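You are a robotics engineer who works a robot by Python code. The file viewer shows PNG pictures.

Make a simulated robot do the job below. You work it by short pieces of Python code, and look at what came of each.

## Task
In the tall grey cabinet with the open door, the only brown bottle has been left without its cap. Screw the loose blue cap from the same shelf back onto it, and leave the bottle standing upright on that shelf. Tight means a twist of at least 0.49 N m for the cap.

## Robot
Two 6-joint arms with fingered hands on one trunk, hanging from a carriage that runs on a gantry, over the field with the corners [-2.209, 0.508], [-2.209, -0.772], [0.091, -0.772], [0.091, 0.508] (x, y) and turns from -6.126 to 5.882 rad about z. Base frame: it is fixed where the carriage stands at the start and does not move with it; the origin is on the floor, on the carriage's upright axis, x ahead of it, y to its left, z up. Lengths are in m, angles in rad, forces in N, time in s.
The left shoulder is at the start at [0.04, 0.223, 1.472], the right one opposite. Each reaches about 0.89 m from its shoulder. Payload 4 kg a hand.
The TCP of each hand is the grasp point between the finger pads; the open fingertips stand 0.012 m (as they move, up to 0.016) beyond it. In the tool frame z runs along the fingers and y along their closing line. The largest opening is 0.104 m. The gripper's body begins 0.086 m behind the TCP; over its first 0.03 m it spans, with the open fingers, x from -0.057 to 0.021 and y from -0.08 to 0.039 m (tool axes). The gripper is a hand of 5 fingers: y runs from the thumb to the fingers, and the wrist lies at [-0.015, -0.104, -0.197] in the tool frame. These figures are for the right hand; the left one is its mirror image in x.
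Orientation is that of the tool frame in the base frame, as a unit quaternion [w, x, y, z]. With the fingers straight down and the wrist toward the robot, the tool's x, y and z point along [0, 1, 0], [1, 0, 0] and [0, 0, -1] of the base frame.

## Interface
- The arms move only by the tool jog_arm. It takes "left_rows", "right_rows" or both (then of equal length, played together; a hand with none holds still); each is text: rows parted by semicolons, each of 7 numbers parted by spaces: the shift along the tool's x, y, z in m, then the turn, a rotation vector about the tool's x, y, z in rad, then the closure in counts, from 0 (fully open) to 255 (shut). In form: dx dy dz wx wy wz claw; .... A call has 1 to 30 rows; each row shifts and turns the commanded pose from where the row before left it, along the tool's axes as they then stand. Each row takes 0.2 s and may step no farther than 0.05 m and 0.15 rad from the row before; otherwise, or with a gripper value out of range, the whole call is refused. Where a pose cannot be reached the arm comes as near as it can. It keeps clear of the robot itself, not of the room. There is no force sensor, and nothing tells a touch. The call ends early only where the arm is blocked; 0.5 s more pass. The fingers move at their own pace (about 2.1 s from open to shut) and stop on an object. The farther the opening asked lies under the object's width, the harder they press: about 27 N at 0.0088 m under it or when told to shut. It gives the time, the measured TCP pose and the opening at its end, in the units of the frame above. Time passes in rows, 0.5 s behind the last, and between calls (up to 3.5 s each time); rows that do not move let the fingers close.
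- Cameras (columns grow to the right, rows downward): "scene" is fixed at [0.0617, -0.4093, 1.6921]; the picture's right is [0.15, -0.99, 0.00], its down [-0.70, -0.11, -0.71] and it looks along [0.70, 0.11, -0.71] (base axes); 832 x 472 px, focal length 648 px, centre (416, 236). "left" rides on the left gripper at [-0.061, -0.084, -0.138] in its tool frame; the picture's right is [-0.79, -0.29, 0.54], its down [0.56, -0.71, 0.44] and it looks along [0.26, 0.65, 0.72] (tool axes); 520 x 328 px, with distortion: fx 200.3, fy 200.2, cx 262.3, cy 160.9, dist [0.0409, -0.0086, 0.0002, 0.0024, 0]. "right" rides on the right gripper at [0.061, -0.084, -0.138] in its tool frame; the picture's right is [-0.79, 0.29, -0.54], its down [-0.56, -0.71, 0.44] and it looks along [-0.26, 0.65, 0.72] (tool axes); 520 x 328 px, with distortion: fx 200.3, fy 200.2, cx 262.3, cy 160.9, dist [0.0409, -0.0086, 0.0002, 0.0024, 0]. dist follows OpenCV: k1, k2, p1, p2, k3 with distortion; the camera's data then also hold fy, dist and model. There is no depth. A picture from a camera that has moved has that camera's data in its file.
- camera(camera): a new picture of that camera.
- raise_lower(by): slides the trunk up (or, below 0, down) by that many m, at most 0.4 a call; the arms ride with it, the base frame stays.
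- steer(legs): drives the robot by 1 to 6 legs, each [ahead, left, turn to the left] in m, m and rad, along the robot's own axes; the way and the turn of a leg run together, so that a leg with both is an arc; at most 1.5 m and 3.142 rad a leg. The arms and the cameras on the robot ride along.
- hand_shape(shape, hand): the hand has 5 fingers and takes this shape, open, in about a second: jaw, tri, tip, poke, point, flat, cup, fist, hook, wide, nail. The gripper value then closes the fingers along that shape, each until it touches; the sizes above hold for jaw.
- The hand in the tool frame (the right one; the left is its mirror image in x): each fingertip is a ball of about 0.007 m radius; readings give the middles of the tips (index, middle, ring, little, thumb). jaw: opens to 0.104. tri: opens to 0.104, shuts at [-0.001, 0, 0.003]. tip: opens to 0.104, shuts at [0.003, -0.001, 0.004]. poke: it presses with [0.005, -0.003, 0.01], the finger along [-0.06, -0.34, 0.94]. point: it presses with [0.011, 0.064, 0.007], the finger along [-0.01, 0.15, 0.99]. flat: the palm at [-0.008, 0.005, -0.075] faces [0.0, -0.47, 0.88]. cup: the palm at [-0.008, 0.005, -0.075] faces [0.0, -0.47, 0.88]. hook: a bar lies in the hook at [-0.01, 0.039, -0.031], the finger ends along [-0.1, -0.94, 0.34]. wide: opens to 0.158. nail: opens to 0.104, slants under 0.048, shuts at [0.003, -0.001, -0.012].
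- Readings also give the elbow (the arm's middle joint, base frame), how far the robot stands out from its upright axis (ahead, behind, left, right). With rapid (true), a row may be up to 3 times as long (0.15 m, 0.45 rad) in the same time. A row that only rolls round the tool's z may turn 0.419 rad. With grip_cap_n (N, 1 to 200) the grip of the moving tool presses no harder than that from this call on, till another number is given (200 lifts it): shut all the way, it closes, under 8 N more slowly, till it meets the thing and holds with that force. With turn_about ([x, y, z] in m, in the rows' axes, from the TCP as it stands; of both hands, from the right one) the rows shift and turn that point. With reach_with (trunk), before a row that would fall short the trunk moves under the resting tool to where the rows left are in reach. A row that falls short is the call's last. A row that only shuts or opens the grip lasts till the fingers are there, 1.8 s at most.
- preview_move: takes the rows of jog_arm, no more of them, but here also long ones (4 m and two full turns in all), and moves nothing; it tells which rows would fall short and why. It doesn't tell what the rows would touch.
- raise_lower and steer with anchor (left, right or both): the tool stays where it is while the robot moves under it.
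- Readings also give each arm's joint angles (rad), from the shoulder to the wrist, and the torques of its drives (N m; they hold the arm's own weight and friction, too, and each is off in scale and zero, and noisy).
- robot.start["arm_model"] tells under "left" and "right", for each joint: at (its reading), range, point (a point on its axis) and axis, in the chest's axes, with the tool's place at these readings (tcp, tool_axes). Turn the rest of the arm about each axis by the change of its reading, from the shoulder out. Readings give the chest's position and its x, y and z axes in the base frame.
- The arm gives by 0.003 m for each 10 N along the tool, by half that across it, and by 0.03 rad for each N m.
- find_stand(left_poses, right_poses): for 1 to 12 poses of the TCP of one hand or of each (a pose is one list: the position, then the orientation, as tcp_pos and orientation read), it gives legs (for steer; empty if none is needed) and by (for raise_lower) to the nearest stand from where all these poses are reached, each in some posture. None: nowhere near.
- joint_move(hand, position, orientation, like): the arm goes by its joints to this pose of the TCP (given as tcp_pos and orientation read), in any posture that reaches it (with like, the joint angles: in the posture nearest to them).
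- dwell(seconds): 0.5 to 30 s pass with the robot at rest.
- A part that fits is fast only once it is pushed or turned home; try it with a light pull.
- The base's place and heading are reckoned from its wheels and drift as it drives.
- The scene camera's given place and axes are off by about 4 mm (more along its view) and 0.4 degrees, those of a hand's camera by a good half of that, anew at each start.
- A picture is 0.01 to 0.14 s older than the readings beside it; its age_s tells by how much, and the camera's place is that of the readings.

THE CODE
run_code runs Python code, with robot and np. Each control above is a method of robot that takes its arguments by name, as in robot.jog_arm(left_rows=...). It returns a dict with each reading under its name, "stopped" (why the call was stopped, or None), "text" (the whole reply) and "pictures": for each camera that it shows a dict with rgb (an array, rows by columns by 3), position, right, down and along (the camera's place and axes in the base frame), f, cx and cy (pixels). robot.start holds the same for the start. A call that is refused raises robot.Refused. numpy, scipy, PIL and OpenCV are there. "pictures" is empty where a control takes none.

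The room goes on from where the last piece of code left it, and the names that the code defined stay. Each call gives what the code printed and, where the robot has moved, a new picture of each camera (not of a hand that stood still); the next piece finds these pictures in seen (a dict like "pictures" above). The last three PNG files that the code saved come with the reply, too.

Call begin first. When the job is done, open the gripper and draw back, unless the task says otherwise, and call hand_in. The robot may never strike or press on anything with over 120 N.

Request:
begin()

```text
The code runs in /workdir/runs/start0.
time: 0.0
left_tcp_pos: [0.5924, 0.4238, 1.0489]
left_orientation: [0.0, 0.708, 0.707, 0.001]
left_gripper_width: 0.1038
left_shape: jaw
left_fingertips: [[-0.0117, 0.0581, 0.0021], [0.0103, 0.0591, 0.0041], [0.0308, 0.0587, 0.0004], [0.055, 0.055, -0.0181], [-0.0006, -0.0596, 0.0019]]
left_joint angles: [0.382, 0.391, 0.0, 1.47, 0.403, -1.213, -0.04]
left_joint torques: [17.45, 8.55, -1.01, 9.49, -0.59, 0.94, 0.02]
left_elbow: [0.1876, 0.3511, 1.1866]
right_tcp_pos: [0.3556, -0.3491, 1.1178]
right_orientation: [0.0, 0.707, 0.707, 0.0]
right_gripper_width: 0.1034
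right_shape: jaw
right_fingertips: [[0.011, 0.0584, 0.0032], [-0.0099, 0.059, 0.0039], [-0.0312, 0.0593, 0.0011], [-0.0546, 0.0549, -0.0181], [-0.0006, -0.0587, 0.0017]]
right_joint angles: [-0.515, 0.927, 0.0, 2.48, 0.351, -1.189, 0.747]
right_joint torques: [3.15, 9.14, 0.29, 5.29, -1.4, 0.51, 0.05]
right_elbow: [-0.0355, -0.4982, 1.2773]
trunk travel left (down, up): [-0.645, 0.155]
robot x, y, heading: [-0.0004, 0.0006, -0.001]
stands out: [0.668, 0.115, 0.487, 0.58]
chest position: [0.0, 0.0001, 1.4725]
chest axes: [[1.0, 0.0, 0.0], [0.0, 1.0, 0.0], [0.0, 0.0, 1.0]]
at 0 s; pictures: scene, right, left
```

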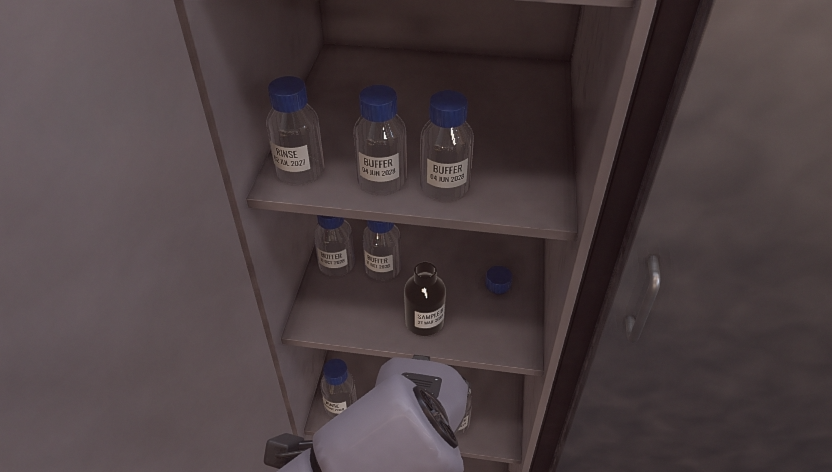

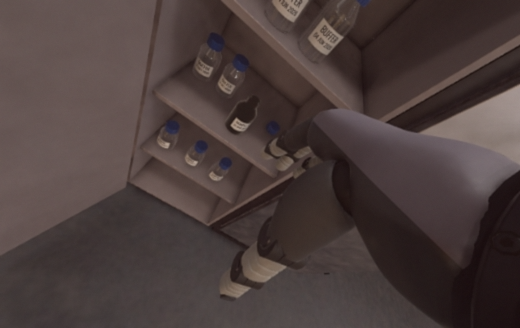

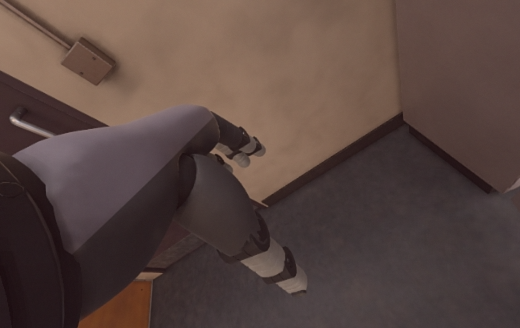

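```python
import json, cv2
from PIL import Image
s=robot.start
for k,v in s.items():
    if k not in('pictures','text'): print(k, v)
for k,p in s['pictures'].items():
    print(k,{a:(b if a!='rgb' else b.shape) for a,b in p.items()})
def save(p,name,box=None,sc=2,g=0.7):
    im=p['rgb'] if isinstance(p,dict) else p
    if box: im=im[box[1]:box[3],box[0]:box[2]]
    im=(255*(im/255.)**g).astype(np.uint8)
    im=cv2.resize(im,None,fx=sc,fy=sc,interpolation=cv2.INTER_CUBIC)
    Image.fromarray(im).save(name)
save(s['pictures']['scene'],'a.png',sc=2)
save(s['pictures']['scene'],'b.png',box=(270,200,570,400),sc=5)
save(s['pictures']['right'],'c.png',sc=3)
```

```text
stopped None
time 0.0
left_tcp_pos [0.5924, 0.4238, 1.0489]
left_orientation [0.0, 0.708, 0.707, 0.001]
left_gripper_width 0.1038
left_shape jaw
left_fingertips [[-0.0117, 0.0581, 0.0021], [0.0103, 0.0591, 0.0041], [0.0308, 0.0587, 0.0004], [0.055, 0.055, -0.0181], [-0.0006, -0.0596, 0.0019]]
left_joint angles [0.382, 0.391, 0.0, 1.47, 0.403, -1.213, -0.04]
left_joint torques [17.45, 8.55, -1.01, 9.49, -0.59, 0.94, 0.02]
left_elbow [0.1876, 0.3511, 1.1866]
right_tcp_pos [0.3556, -0.3491, 1.1178]
right_orientation [0.0, 0.707, 0.707, 0.0]
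right_gripper_width 0.1034
right_shape jaw
right_fingertips [[0.011, 0.0584, 0.0032], [-0.0099, 0.059, 0.0039], [-0.0312, 0.0593, 0.0011], [-0.0546, 0.0549, -0.0181], [-0.0006, -0.0587, 0.0017]]
right_joint angles [-0.515, 0.927, 0.0, 2.48, 0.351, -1.189, 0.747]
right_joint torques [3.15, 9.14, 0.29, 5.29, -1.4, 0.51, 0.05]
right_elbow [-0.0355, -0.4982, 1.2773]
trunk travel left (down, up) [-0.645, 0.155]
robot x, y, heading [-0.0004, 0.0006, -0.001]
stands out [0.668, 0.115, 0.487, 0.58]
chest position [0.0, 0.0001, 1.4725]
chest axes [[1.0, 0.0, 0.0], [0.0, 1.0, 0.0], [0.0, 0.0, 1.0]]
arm_model {'left': {'at': [0.3817, 0.39008, 0.0, 1.47009, 0.40265, -1.2137, -0.04102], 'range': [[-1.15192, 2.96706], [-0.40143, 2.56563], [0.0, 0.0], [0.03491, 2.51327], [-2.86234, 2.86234], [-2.00713, 2.00713], [-3.00197, 3.00197]], 'point': [[0.04, 0.1524, 0.0], [0.04, 0.223, 0.0], [0.0756, 0.2623, -0.0886], [0.1867, 0.3539, -0.2841], [0.2889, 0.3691, -0.2829], [0.4881, 0.4397, -0.2248], [0.5212, 0.4397, -0.2687]], 'axis': [[0.0, -1.0, 0.0], [0.928, 0.0, 0.3725], [0.0, 0.0, 0.0], [0.1417, -0.9248, -0.353], [-0.958, -0.0382, -0.2843], [0.0326, -0.9992, 0.0246], [-0.6019, 0.0, 0.7986]], 'slides': [False, False, False, False, False, False, False], 'tcp': [0.5925, 0.4247, -0.422], 'tool_axes': [[0.0001, 1.0, 0.0], [1.0, -0.0001, 0.0001], [0.0001, 0.0, -1.0]]}, 'right': {'at': [-0.5147, 0.92642, 0.0, 2.48064, 0.35151, -1.1877, 0.74787], 'range': [[-1.15192, 2.96706], [-0.40143, 2.56563], [0.0, 0.0], [0.03491, 2.51327], [-2.86234, 2.86234], [-2.00713, 2.00713], [-3.00197, 3.00197]], 'point': [[0.04, -0.1523, 0.0], [0.04, -0.223, 0.0], [0.0095, -0.3055, -0.054], [-0.0354, -0.4981, -0.1948], [0.0558, -0.4506, -0.2054], [0.251, -0.3639, -0.1565], [0.2841, -0.3639, -0.2005]], 'axis': [[0.0, -1.0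, 0.0], [-0.8705, 0.0, 0.4922], [0.0, 0.0, 0.0], [0.3935, -0.6008, 0.6959], [0.7678, 0.6311, 0.1107], [0.5436, -0.733, 0.4089], [0.6016, 0.0005, -0.7988]], 'slides': [False, False, False, False, False, False, False], 'tcp': [0.3554, -0.3488, -0.3538], 'tool_axes': [[-0.0005, 1.0, 0.0002], [1.0, 0.0005, -0.0003], [-0.0003, 0.0002, -1.0]]}}
scene {'position': array([ 0.0617, -0.4093,  1.6921]), 'right': array([ 0.1499, -0.9887,  0.    ]), 'down': array([-0.7003, -0.1062, -0.7059]), 'along': array([ 0.6979,  0.1058, -0.7083]), 'f': 648.4, 'cx': 416.0, 'cy': 236.0, 'age_s': 0.052, 'rgb': (472, 832, 3)}
right {'position': array([ 0.2712, -0.2886,  1.2562]), 'right': array([ 0.2895, -0.7896,  0.5409]), 'down': array([-0.7048, -0.5582, -0.4377]), 'along': array([ 0.6476, -0.2546, -0.7182]), 'f': 200.3, 'cx': 262.3, 'cy': 160.9, 'fy': 200.2, 'dist': array([ 0.0409, -0.0086,  0.0002,  0.0024,  0.    ]), 'model': 'radial', 'age_s': 0.033, 'rgb': (328, 520, 3)}
left {'position': array([0.5099, 0.3624, 1.1871]), 'right': array([-0.2891, -0.7882, -0.5433]), 'down': array([-0.7061,  0.5587, -0.4349]), 'along': array([ 0.6463,  0.2579, -0.7181]), 'f': 200.3, 'cx': 262.3, 'cy': 160.9, 'fy': 200.2, 'dist': array([ 0.0409, -0.0086,  0.0002,  0.0024,  0.    ]), 'model': 'radial', 'age_s': 0.044, 'rgb': (328, 520, 3)}
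at 0 s; pictures: a.png, b.png, c.png
```

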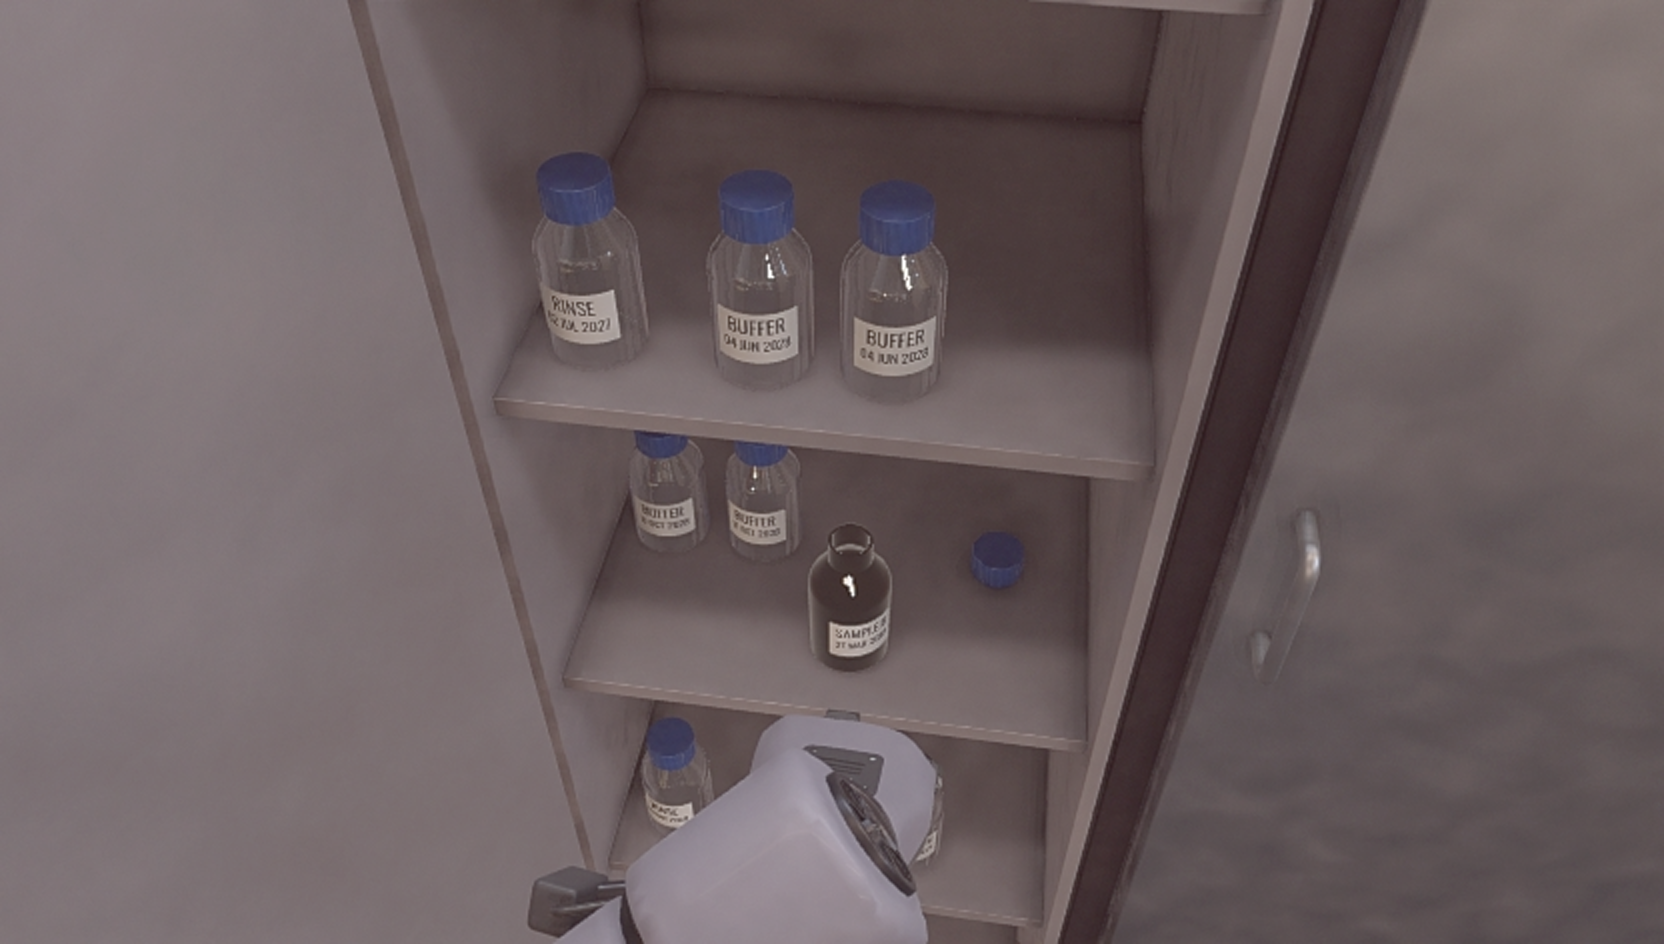

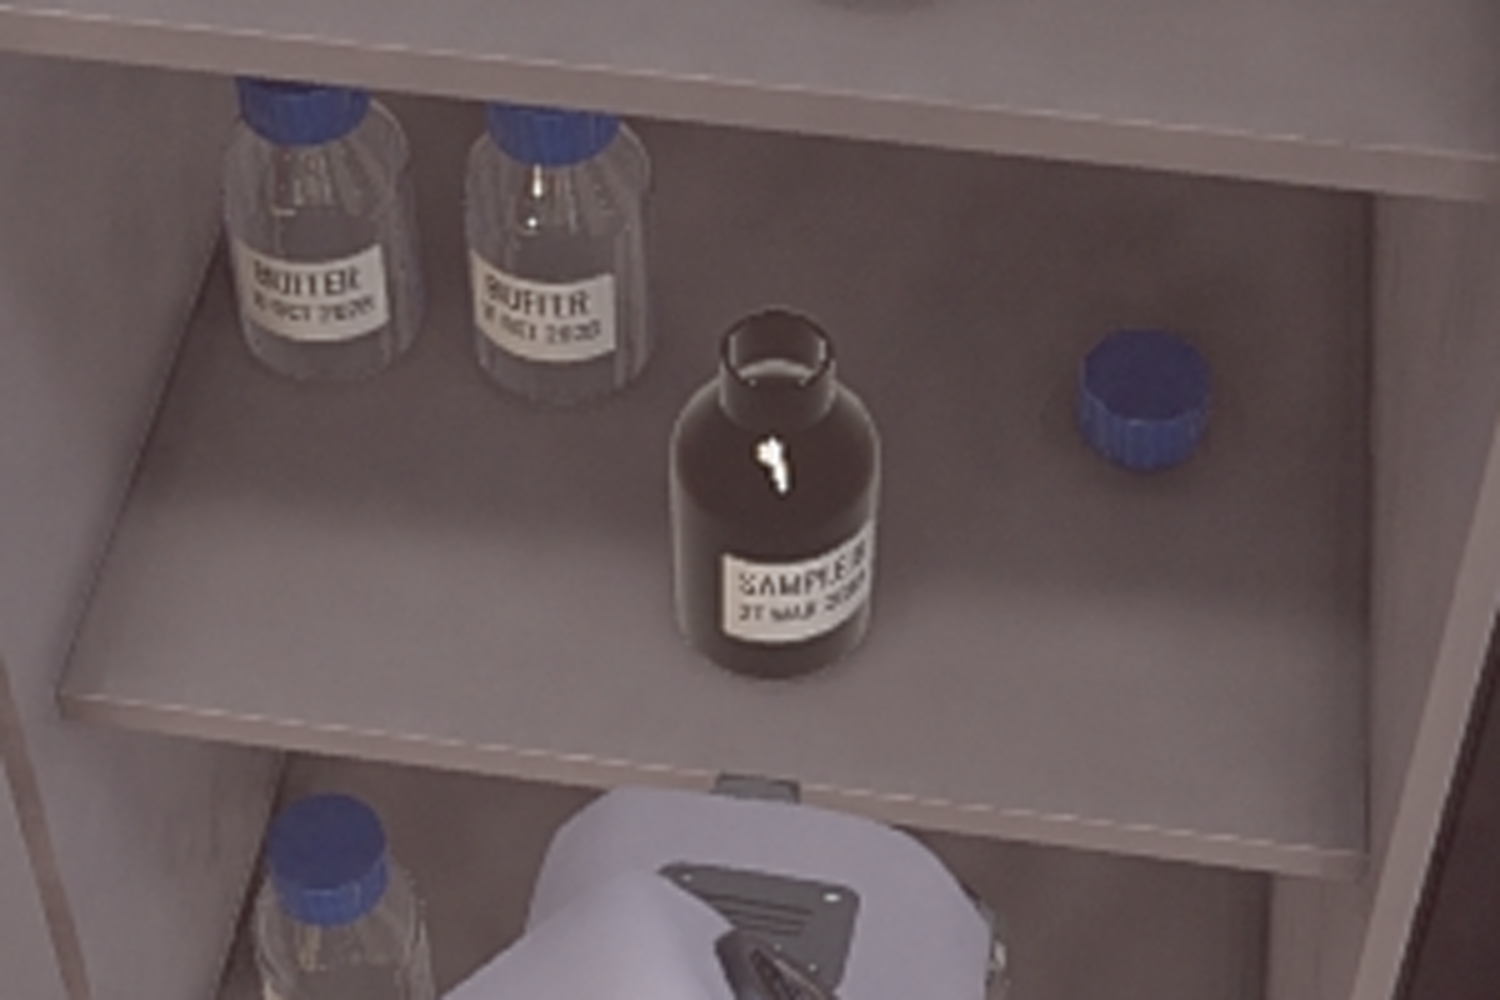

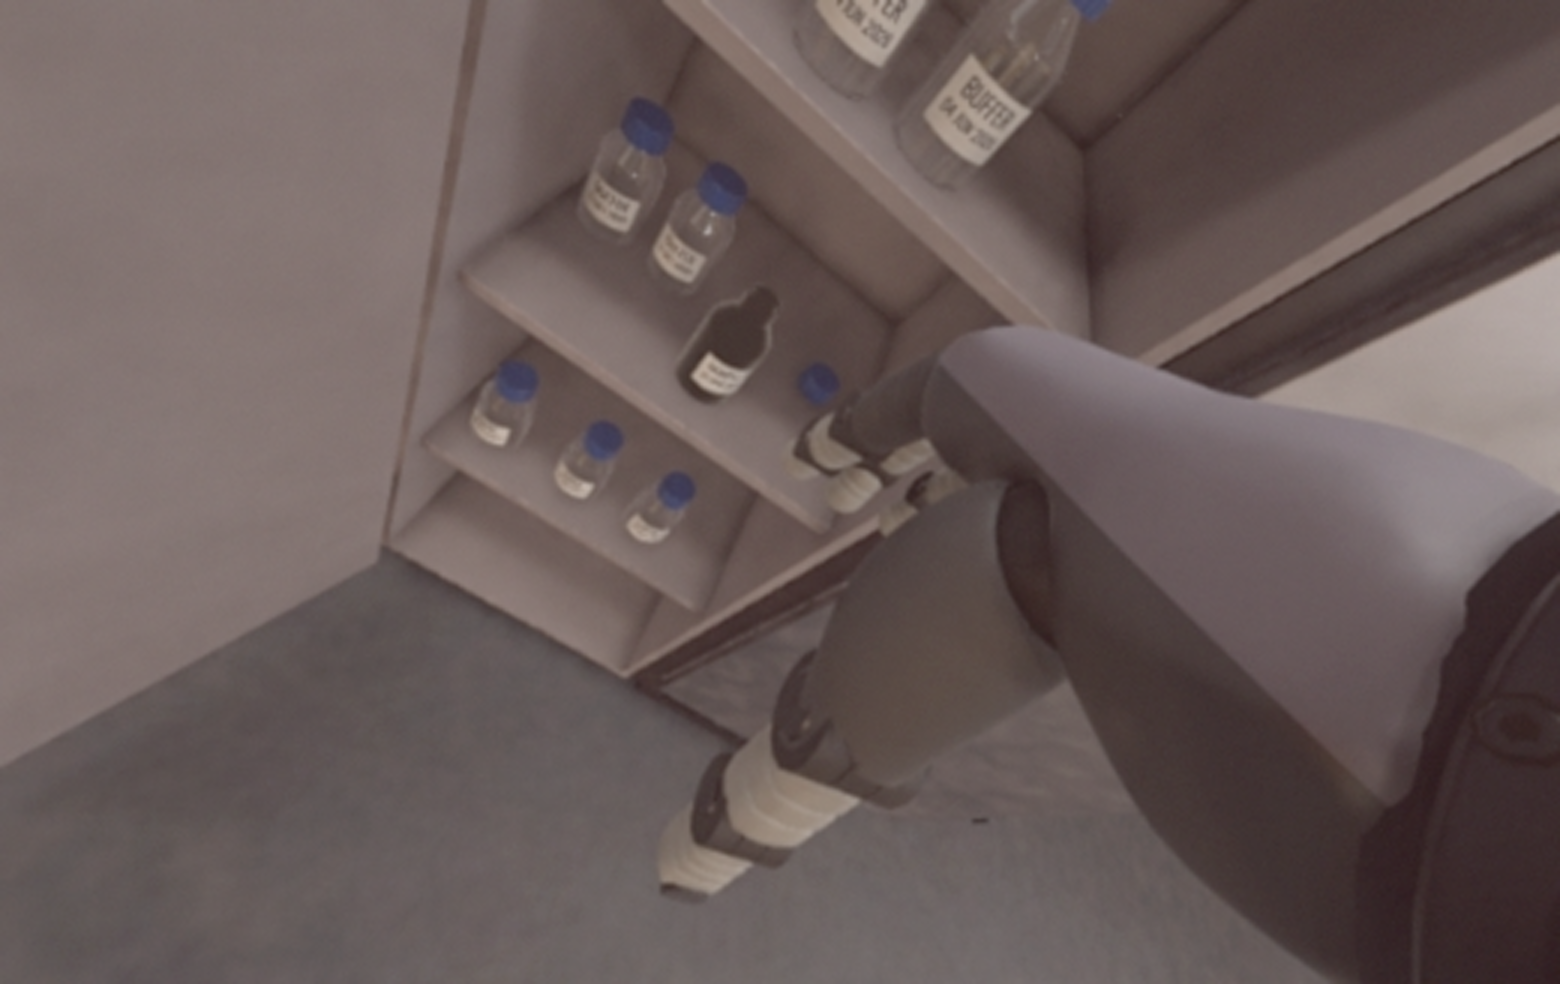

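```python
from scipy.spatial.transform import Rotation as Rot
def ray(p,u,v):
    fx=p['f']; fy=p.get('fy',fx)
    if 'dist' in p:
        K=np.array([[fx,0,p['cx']],[0,fy,p['cy']],[0,0,1.]])
        x,y=cv2.undistortPoints(np.array([[[u,v]]],float),K,np.array(p['dist'],float))[0,0]
    else: x,y=(u-p['cx'])/fx,(v-p['cy'])/fy
    d=np.array(p['along'])+x*np.array(p['right'])+y*np.array(p['down'])
    return np.array(p['position']),d/np.linalg.norm(d)
def proj(p,X):
    X=np.atleast_2d(np.array(X,float))-p['position']
    c=np.stack([X@p['right'],X@p['down'],X@p['along']],1)
    x=c[:,0]/c[:,2];y=c[:,1]/c[:,2]
    if 'dist' in p:
        k1,k2,p1,p2,k3=p['dist'];r=x*x+y*y;f=1+k1*r+k2*r*r+k3*r**3
        x,y=x*f+2*p1*x*y+p2*(r+2*x*x),y*f+p1*(r+2*y*y)+2*p2*x*y
    return np.stack([p['f']*x+p['cx'],p.get('fy',p['f'])*y+p['cy']],1)
def tri(*obs):
    A=np.zeros((3,3));b=np.zeros(3);rs=[]
    for p,u,v in obs:
        o,d=ray(p,u,v);M=np.eye(3)-np.outer(d,d);A+=M;b+=M@o;rs.append((o,M))
    X=np.linalg.solve(A,b)
    return X.round(4),[round(float(np.linalg.norm(M@(X-o))),4) for o,M in rs]
def onz(p,u,v,z):
    o,d=ray(p,u,v);return (o+d*(z-o[2])/d[2]).round(4)
def onx(p,u,v,x):
    o,d=ray(p,u,v);return (o+d*(x-o[0])/d[0]).round(4)
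S0=s['pictures']['scene'];R0=s['pictures']['right'];L0=s['pictures']['left']
pts={'midL':((283,340),(462/3,274/3)),'midR':((543,370.5),(830/3,522/3)),
'cap':((499,277),(820/3,378/3)),'mouth':((425.5,270),(765/3,297/3)),
'lowL':((304,432),(424/3,441/3)),'lowR':((521,461),(703/3,603/3)),
'upR':((576,232),(1088/3,350/3)),'upbackR':((570.5,61),(1086/3,146/3)),
'label':((429,320),(722/3,375/3)),'lablB':((447,173),(976/3,110/3)),'lowcap':((335.5,368),(518/3,375/3)),
'lab1':((332,259),(610/3,203/3)),'lab2':((379,263),(679/3,258/3))}
for k,(a,b) in pts.items(): print(k,tri((S0,*a),(R0,*b)))
```

```text
midL (array([ 0.6757, -0.0887,  0.7836]), [0.0018, 0.0018])
midR (array([ 0.6907, -0.526 ,  0.774 ]), [0.0036, 0.0036])
cap (array([ 0.8677, -0.4416,  0.7909]), [0.0008, 0.0008])
mouth (array([ 0.7534, -0.3194,  0.9154]), [0.0006, 0.0006])
lowL (array([ 0.5061, -0.1734,  0.8019]), [0.0002, 0.0002])
lowR (array([ 0.7047, -0.53  ,  0.4253]), [0.0056, 0.0056])
upR (array([ 0.6906, -0.5238,  1.0962]), [0.0031, 0.0031])
upbackR (array([ 1.1108, -0.525 ,  1.1029]), [0.0008, 0.0008])
label (array([ 0.7141, -0.3311,  0.8385]), [0.0014, 0.0014])
lablB (array([ 0.7222, -0.35  ,  1.1458]), [0.0005, 0.0005])
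lowcap (array([ 0.7455, -0.1449,  0.6073]), [0.0009, 0.0009])
lab1 (array([ 0.8242, -0.142 ,  0.8365]), [0.0011, 0.0011])
lab2 (array([ 0.8332, -0.2258,  0.8295]), [0.001, 0.001])
at 0 s; pictures: none, as the robot has not moved
```

```python
for n,(u,v) in {'cabL':(385,548),'cabR':(625,675),'leftsurf1':(380,560),'leftsurf2':(190,662),'leftsurf3':(0,770),'r1':(640,690),'r2':(740,740)}.items():
    print(n,onz(R0,u/3,v/3,0),onz(R0,u/3,v/3,0.05))
for n,(u,v) in {'a':(405,123),'b':(490,193),'c':(265,207),'d':(510,193),'e':(520,185)}.items():
    print(n,onz(L0,u,v,0))
save(L0,'a.png',sc=3)
print(onx(S0,174,0,0.68),onx(S0,296,432,0.68),onx(S0,642,0,0.68),onx(S0,524,465,0.68))
```

```text
cabL [ 0.6972 -0.0564  0.    ] [ 0.6802 -0.0657  0.05  ]
cabR [ 0.7041 -0.5648  0.    ] [ 0.6869 -0.5538  0.05  ]
leftsurf1 [ 0.6745 -0.0643  0.    ] [ 0.6584 -0.0732  0.05  ]
leftsurf2 [0.4206 0.0308 0.    ] [0.4146 0.0181 0.05  ]
leftsurf3 [0.2382 0.0926 0.    ] [0.2395 0.0775 0.05  ]
r1 [ 0.6924 -0.6075  0.    ] [ 0.6756 -0.5948  0.05  ]
r2 [ 0.7029 -0.8599  0.    ] [ 0.6857 -0.8372  0.05  ]
a [ 1.1832 -0.0982  0.    ]
b [ 0.7025 -0.0809  0.    ]
c [1.2007 0.9029 0.    ]
d [ 0.6745 -0.1255  0.    ]
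e [ 0.6851 -0.1702  0.    ]
[ 0.68   -0.0553  1.3809] [ 0.68   -0.0631  0.4491] [ 0.68   -0.5324  1.4144] [ 0.68   -0.5346  0.447 ]
at 0 s; pictures: a.png
```

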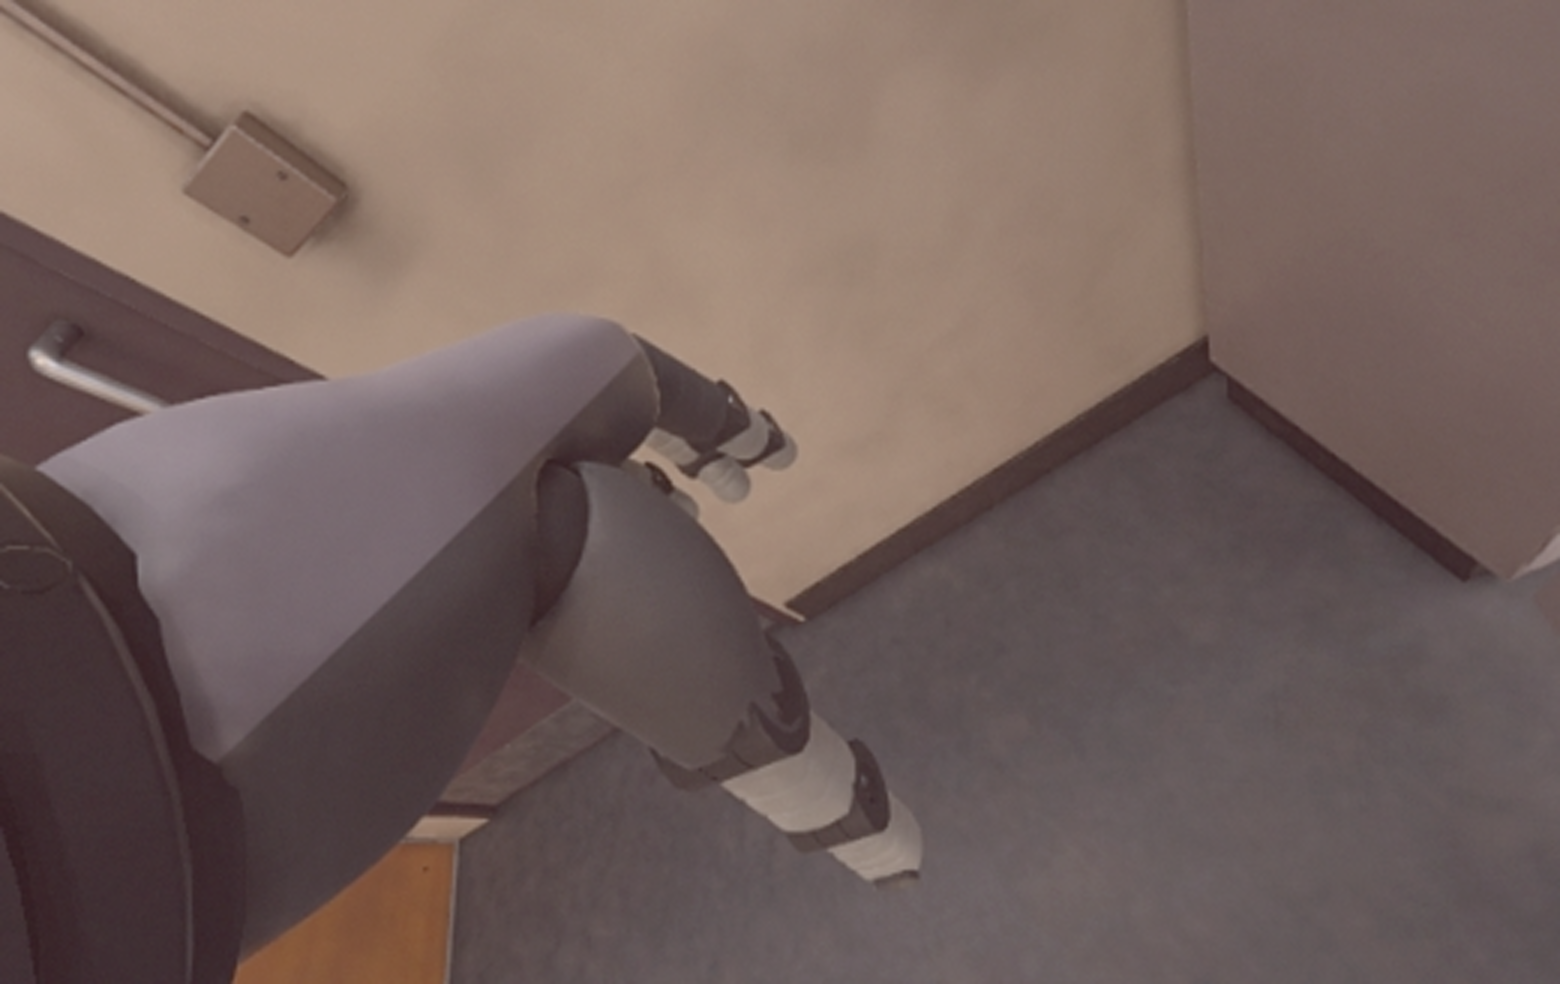

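```python
def show(r,keys=None):
    for k,v in r.items():
        if k in('pictures','text','arm_model'): continue
        if keys is None or any(x in k for x in keys): print(k,v)
r=robot.steer(legs=[[-0.5,0,0]])
show(r)
```

```text
stopped None
time 2.8
left_tcp_pos [0.0872, 0.4255, 1.0501]
left_orientation [0.0, 0.707, 0.707, 0.001]
left_gripper_width 0.1038
left_shape jaw
left_fingertips [[-0.0117, 0.0581, 0.0021], [0.0103, 0.0591, 0.0041], [0.0308, 0.0587, 0.0004], [0.055, 0.055, -0.0181], [-0.0006, -0.0596, 0.0019]]
left_joint angles [0.38, 0.391, 0.0, 1.471, 0.403, -1.213, -0.04]
left_joint torques [18.06, 8.54, -0.84, 9.73, -0.57, 1.02, 0.03]
left_elbow [-0.3176, 0.3546, 1.188]
right_tcp_pos [-0.1476, -0.3476, 1.1168]
right_orientation [0.0, 0.706, 0.708, 0.0]
right_gripper_width 0.1034
right_shape jaw
right_fingertips [[0.011, 0.0584, 0.0032], [-0.0099, 0.059, 0.0039], [-0.0312, 0.0593, 0.0011], [-0.0546, 0.0549, -0.0181], [-0.0006, -0.0587, 0.0017]]
right_joint angles [-0.515, 0.927, 0.0, 2.48, 0.351, -1.187, 0.749]
right_joint torques [3.5, 9.26, 0.39, 5.16, -1.45, 0.59, 0.06]
right_elbow [-0.539, -0.4987, 1.2777]
trunk travel left (down, up) [-0.645, 0.155]
robot x, y, heading [-0.504, -0.003, 0.006]
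stands out [0.667, 0.116, 0.487, 0.58]
chest position [-0.5048, 0.0002, 1.4708]
chest axes [[1.0, 0.0016, -0.001], [-0.0016, 1.0, 0.0], [0.001, 0.0, 1.0]]
at 3 s; pictures: scene, right, left
```

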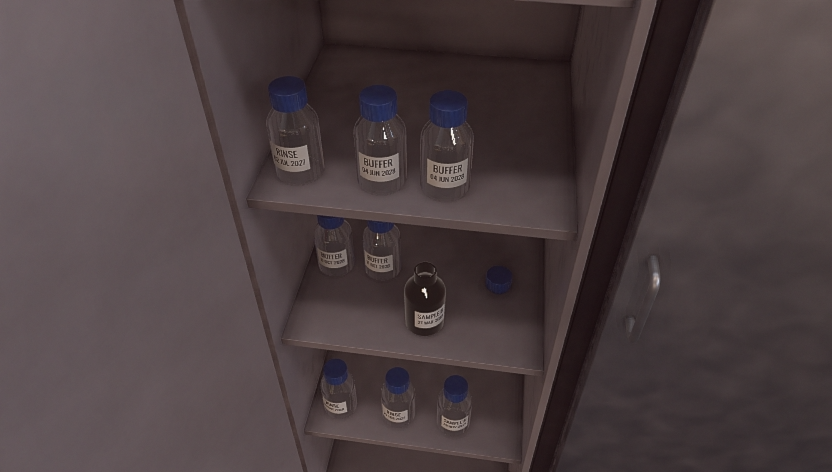

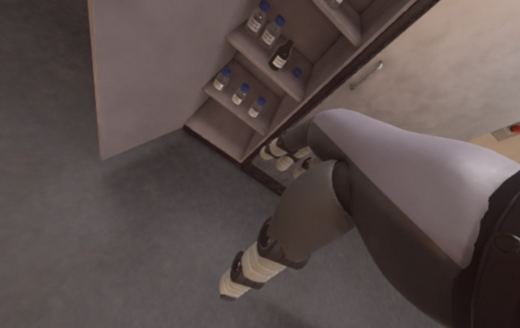

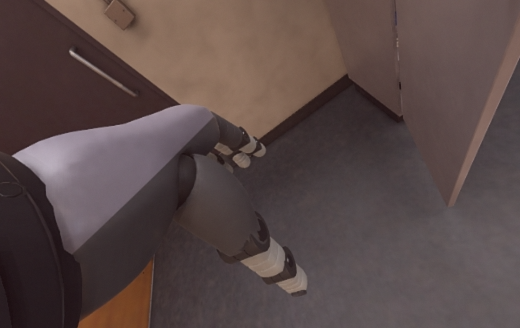

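```python
S1=seen['scene'];R1=seen['right'];L1=seen['left']
print(tri((R1,102,159),(L1,451,206)))
print(onz(R1,102,159,0.08),onz(L1,451,206,0.08))
save(R1,'a.png',sc=3);save(L1,'b.png',sc=3)
AM=s['arm_model']
def q2R(q): return Rot.from_quat([q[1],q[2],q[3],q[0]]).as_matrix()
def R2q(R):
    q=Rot.from_matrix(R).as_quat();q=np.array([q[3],q[0],q[1],q[2]]);return q if q[0]>=0 else -q
def rv(v): return Rot.from_rotvec(v).as_matrix()
def rod(a,t):
    K=np.array([[0,-a[2],a[1]],[a[2],0,-a[0]],[-a[1],a[0],0]]);return np.eye(3)+np.sin(t)*K+(1-np.cos(t))*K@K
JI=[0,1,3,4,5,6]
def fk(h,q,full=False):
    m=AM[h];R=np.eye(3);t=np.zeros(3);P=[];A=[]
    for i in JI:
        a=np.array(m['axis'][i]);a=a/np.linalg.norm(a);p=np.array(m['point'][i])
        P.append(R@p+t);A.append(R@a)
        Ri=rod(a,q[i]-m['at'][i]);t=R@(p-Ri@p)+t;R=R@Ri
    T=R@np.array(m['tcp'])+t;Rt=R@np.array(m['tool_axes']).T
    return (T,Rt,np.array(P),np.array(A)) if full else (T,Rt)
def jac(h,q):
    T,Rt,P,A=fk(h,q,True)
    return np.vstack([np.cross(A,T-P).T,A.T]),T,Rt
def ik(h,T,R,q0,it=60):
    q=np.array(q0,float);rg=np.array(AM[h]['range'])
    for _ in range(it):
        J,T1,R1_=jac(h,q)
        e=np.r_[T-T1,Rot.from_matrix(R@R1_.T).as_rotvec()]
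        if np.linalg.norm(e)<1e-4:break
        W=np.diag([1,1,1,.3,.3,.3]);Jw=W@J
        dq=np.linalg.solve(Jw.T@Jw+1e-4*np.eye(6),Jw.T@(W@e))
        dq*=min(1,0.4/max(abs(dq).max(),1e-9))
        q[JI]+=dq;q=np.clip(q,rg[:,0],rg[:,1])
    return q,np.linalg.norm(e[:3]),np.linalg.norm(e[3:])
for h in('left','right'):
    T,R,P,A=fk(h,r[h+'_joint angles'],True)
    print(T+r['chest position'],r[h+'_tcp_pos']);print(P.round(3));print((A@R).round(3), ((P-T)@R).round(3))
    print(fk(h,np.zeros(7),True)[2].round(3))
```

```text
(array([0.1948, 0.0837, 0.1138]), [0.0004, 0.0004])
[0.207  0.0948 0.08  ] [0.2011 0.0747 0.08  ]
[0.08720997 0.42523005 1.04845144] [0.0872, 0.4255, 1.0501]
[[ 0.04   0.152  0.   ]
 [ 0.04   0.223  0.   ]
 [ 0.186  0.354 -0.284]
 [ 0.288  0.369 -0.283]
 [ 0.488  0.44  -0.225]
 [ 0.521  0.44  -0.269]]
[[-1.    -0.001 -0.   ]
 [-0.001  0.929 -0.371]
 [-0.925  0.141  0.354]
 [-0.037 -0.958  0.284]
 [-0.999  0.032 -0.024]
 [-0.    -0.602 -0.799]] [[-0.272 -0.552 -0.422]
 [-0.202 -0.552 -0.422]
 [-0.071 -0.406 -0.138]
 [-0.055 -0.304 -0.139]
 [ 0.015 -0.104 -0.197]
 [ 0.015 -0.071 -0.153]]
[[ 0.04   0.152  0.   ]
 [ 0.04   0.223  0.   ]
 [ 0.07   0.223 -0.344]
 [ 0.04   0.223 -0.443]
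 [ 0.04   0.286 -0.653]
 [ 0.04   0.286 -0.708]]
[-0.14930092 -0.34883289  1.11690722] [-0.1476, -0.3476, 1.1168]
[[ 0.04  -0.152  0.   ]
 [ 0.04  -0.223  0.   ]
 [-0.035 -0.498 -0.195]
 [ 0.056 -0.451 -0.205]
 [ 0.251 -0.364 -0.157]
 [ 0.284 -0.364 -0.201]]
[[-1.     0.    -0.   ]
 [-0.    -0.87  -0.492]
 [-0.6    0.394 -0.696]
 [ 0.631  0.768 -0.11 ]
 [-0.732  0.544 -0.41 ]
 [ 0.     0.602  0.799]] [[ 0.197 -0.316 -0.354]
 [ 0.126 -0.316 -0.354]
 [-0.149 -0.391 -0.159]
 [-0.102 -0.3   -0.149]
 [-0.015 -0.104 -0.197]
 [-0.015 -0.071 -0.153]]
[[ 0.04  -0.152  0.   ]
 [ 0.04  -0.223  0.   ]
 [ 0.07  -0.223 -0.344]
 [ 0.04  -0.223 -0.443]
 [ 0.04  -0.286 -0.653]
 [ 0.04  -0.285 -0.708]]
at 3 s; pictures: a.png, b.png
```

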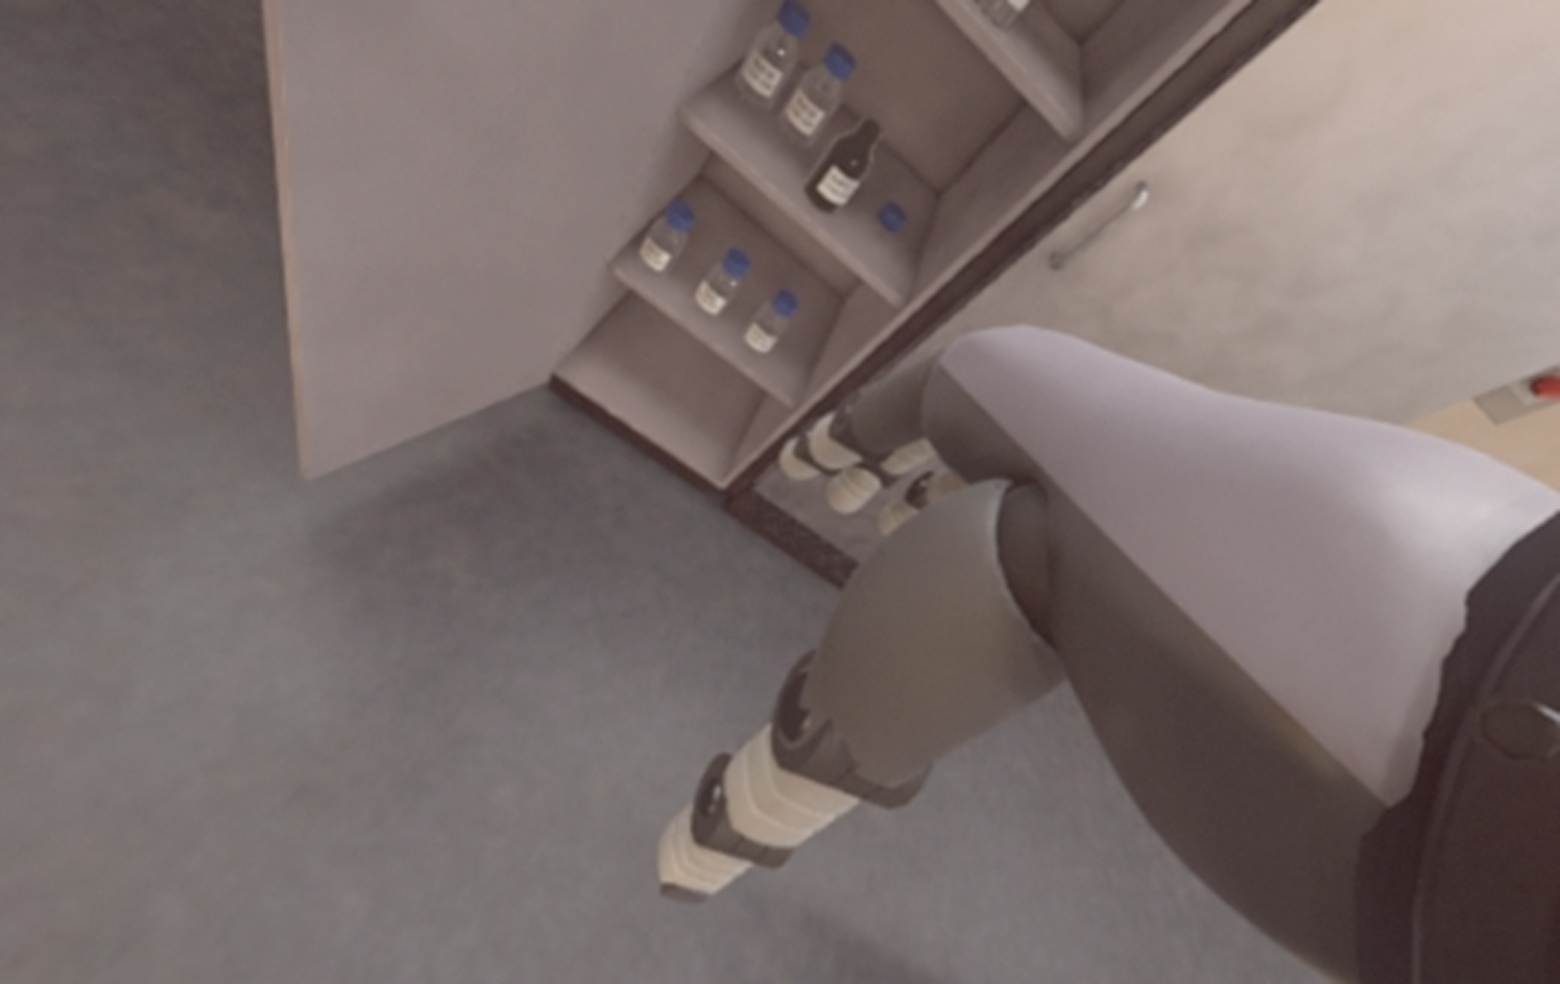

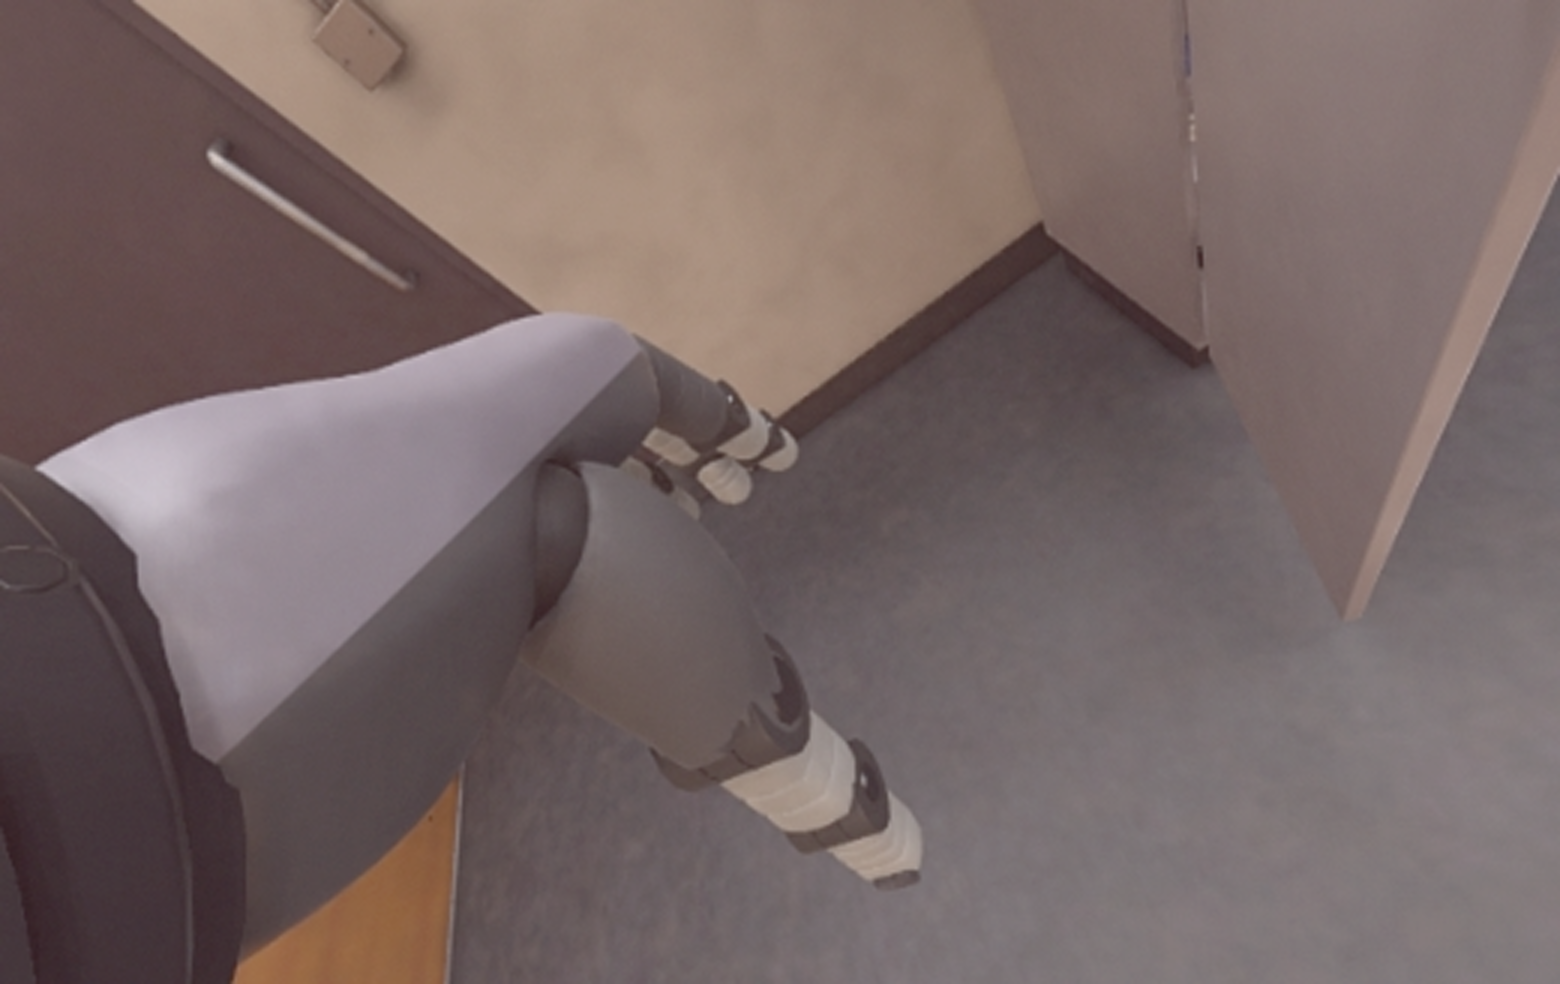

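```python
from scipy.spatial.transform import Slerp
last=r
CL={'left':0,'right':0}
def Rz(a): return rod(np.array([0,0,1.]),a)
def Ry(a): return rod(np.array([0,1.,0]),a)
def Rx(a): return rod(np.array([1.,0,0]),a)
D=np.pi/180
RD=np.array([[0,1,0],[1,0,0],[0,0,-1.]]).T
def pose(h,r=None):
    r=r or last
    return np.array(r[h+'_tcp_pos']),q2R(r[h+'_orientation'])
def mkrows(p0,R0_,wps,claw,v=0.03,w=0.1,n=None):
    rows=[];p,R=np.array(p0,float),R0_
    for (p1,R1_) in wps:
        p1=np.array(p1,float);dw=Rot.from_matrix(R.T@R1_).as_rotvec()
        k=n or max(1,int(np.ceil(max(np.linalg.norm(p1-p)/v,np.linalg.norm(dw)/w))))
        dp=(p1-p)/k
        for i in range(k):
            rows.append(np.r_[R.T@dp,dw/k,claw]);R=R@rv(dw/k)
        p,R=p1,R1_
    return rows
def txt(rows): return '; '.join(' '.join('%.5f'%x for x in r[:6])+' %d'%int(r[6]) for r in rows)
def brief(r,hs=('left','right')):
    print('t',r['time'],'stopped',r['stopped'],'chest',r['chest position'],'base',r['robot x, y, heading'])
    for h in hs: print(' ',h,r[h+'_tcp_pos'],r[h+'_orientation'],'w',r[h+'_gripper_width'],'q',r[h+'_joint angles'],'tq',r[h+'_joint torques'],'elb',r[h+'_elbow'])
def play(h,rows,**kw):
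    global last
    for i in range(0,len(rows),30):
        last=robot.jog_arm(**{h+'_rows':txt(rows[i:i+30])},**kw)
        if last['stopped']: print('STOPPED',last['stopped']);break
    return last
def go(h,wps,v=0.03,w=0.1,claw=None,quiet=False,**kw):
    if claw is not None: CL[h]=claw
    p,R=pose(h)
    r=play(h,mkrows(p,R,wps,CL[h],v,w),**kw)
    if not quiet:
        p,R=pose(h);brief(r,(h,));print('  err',(p-wps[-1][0]).round(4),Rot.from_matrix(R@wps[-1][1].T).as_rotvec().round(4))
    return r
def chest(r=None):
    r=r or last
    return np.array(r['chest position']),np.array(r['chest axes']).T
def steer(legs,**kw):
    global last
    last=robot.steer(legs=legs,**kw);brief(last);return last
def lift(by,**kw):
    global last
    last=robot.raise_lower(by=by,**kw);brief(last);return last
c,_=chest()
go('left',[(c+[0.40,0.27,-0.36],RD)])
go('right',[(c+[0.36,-0.45,-0.30],Rz(-70*D)@Ry(-25*D)@RD)])
print(last['text'])
```

```text
t 5.1 stopped None chest [-0.5024, -0.0004, 1.4718] base [-0.504, -0.003, 0.006]
  left [-0.102, 0.2707, 1.1111] [0.001, 0.707, 0.707, 0.002] w 0.1038 q [-0.075, -0.003, 0.0, 2.367, -0.003, -1.644, -0.002] tq [8.23, 0.28, -0.75, 8.3, -0.42, 0.86, 0.04] elb [-0.4593, 0.2215, 1.1269]
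  err [0.0028 0.0005 0.0003] [ 0.0014 -0.0042  0.    ]
t 8.2 stopped None chest [-0.5024, -0.0006, 1.4718] base [-0.504, -0.003, 0.006]
  right [-0.1448, -0.4509, 1.171] [0.214, 0.962, 0.167, 0.038] w 0.1038 q [-0.136, 0.175, 0.0, 2.236, -0.845, -1.634, 1.018] tq [6.06, 4.64, 0.52, 5.73, -1.35, 0.57, -0.01] elb [-0.4799, -0.2824, 1.13]
  err [ 0.     -0.0011  0.0002] [-0.0011 -0.0021 -0.0049]
time: 8.2
left_tcp_pos: [-0.1016, 0.2705, 1.1109]
left_orientation: [0.0, 0.707, 0.708, 0.0]
left_gripper_width: 0.1038
left_shape: jaw
left_fingertips: [[-0.0117, 0.0581, 0.0021], [0.0103, 0.0591, 0.0041], [0.0308, 0.0587, 0.0004], [0.055, 0.055, -0.0181], [-0.0006, -0.0596, 0.0019]]
left_joint angles: [-0.072, 0.0, 0.0, 2.365, 0.0, -1.646, 0.0]
left_joint torques: [8.32, 0.96, -0.98, 8.56, -0.45, 0.92, 0.09]
left_elbow: [-0.4603, 0.2226, 1.125]
right_tcp_pos: [-0.1448, -0.4509, 1.171]
right_orientation: [0.214, 0.962, 0.167, 0.038]
right_gripper_width: 0.1038
right_shape: jaw
right_fingertips: [[0.011, 0.0584, 0.0032], [-0.0099, 0.059, 0.0039], [-0.0312, 0.0593, 0.0011], [-0.0546, 0.0549, -0.0181], [-0.0006, -0.0587, 0.0017]]
right_joint angles: [-0.136, 0.175, 0.0, 2.236, -0.845, -1.634, 1.018]
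right_joint torques: [6.06, 4.64, 0.52, 5.73, -1.35, 0.57, -0.01]
right_elbow: [-0.4799, -0.2824, 1.13]
right joints allow a turn about the tool's z of: [0.698, -0.698]
trunk travel left (down, up): [-0.645, 0.155]
robot x, y, heading: [-0.504, -0.003, 0.006]
stands out: [0.478, 0.094, 0.333, 0.522]
chest position: [-0.5024, -0.0006, 1.4718]
chest axes: [[1.0, 0.0016, 0.0001], [-0.0016, 1.0, 0.0], [-0.0001, 0.0, 1.0]]
at 8 s; pictures: scene, right, left
```

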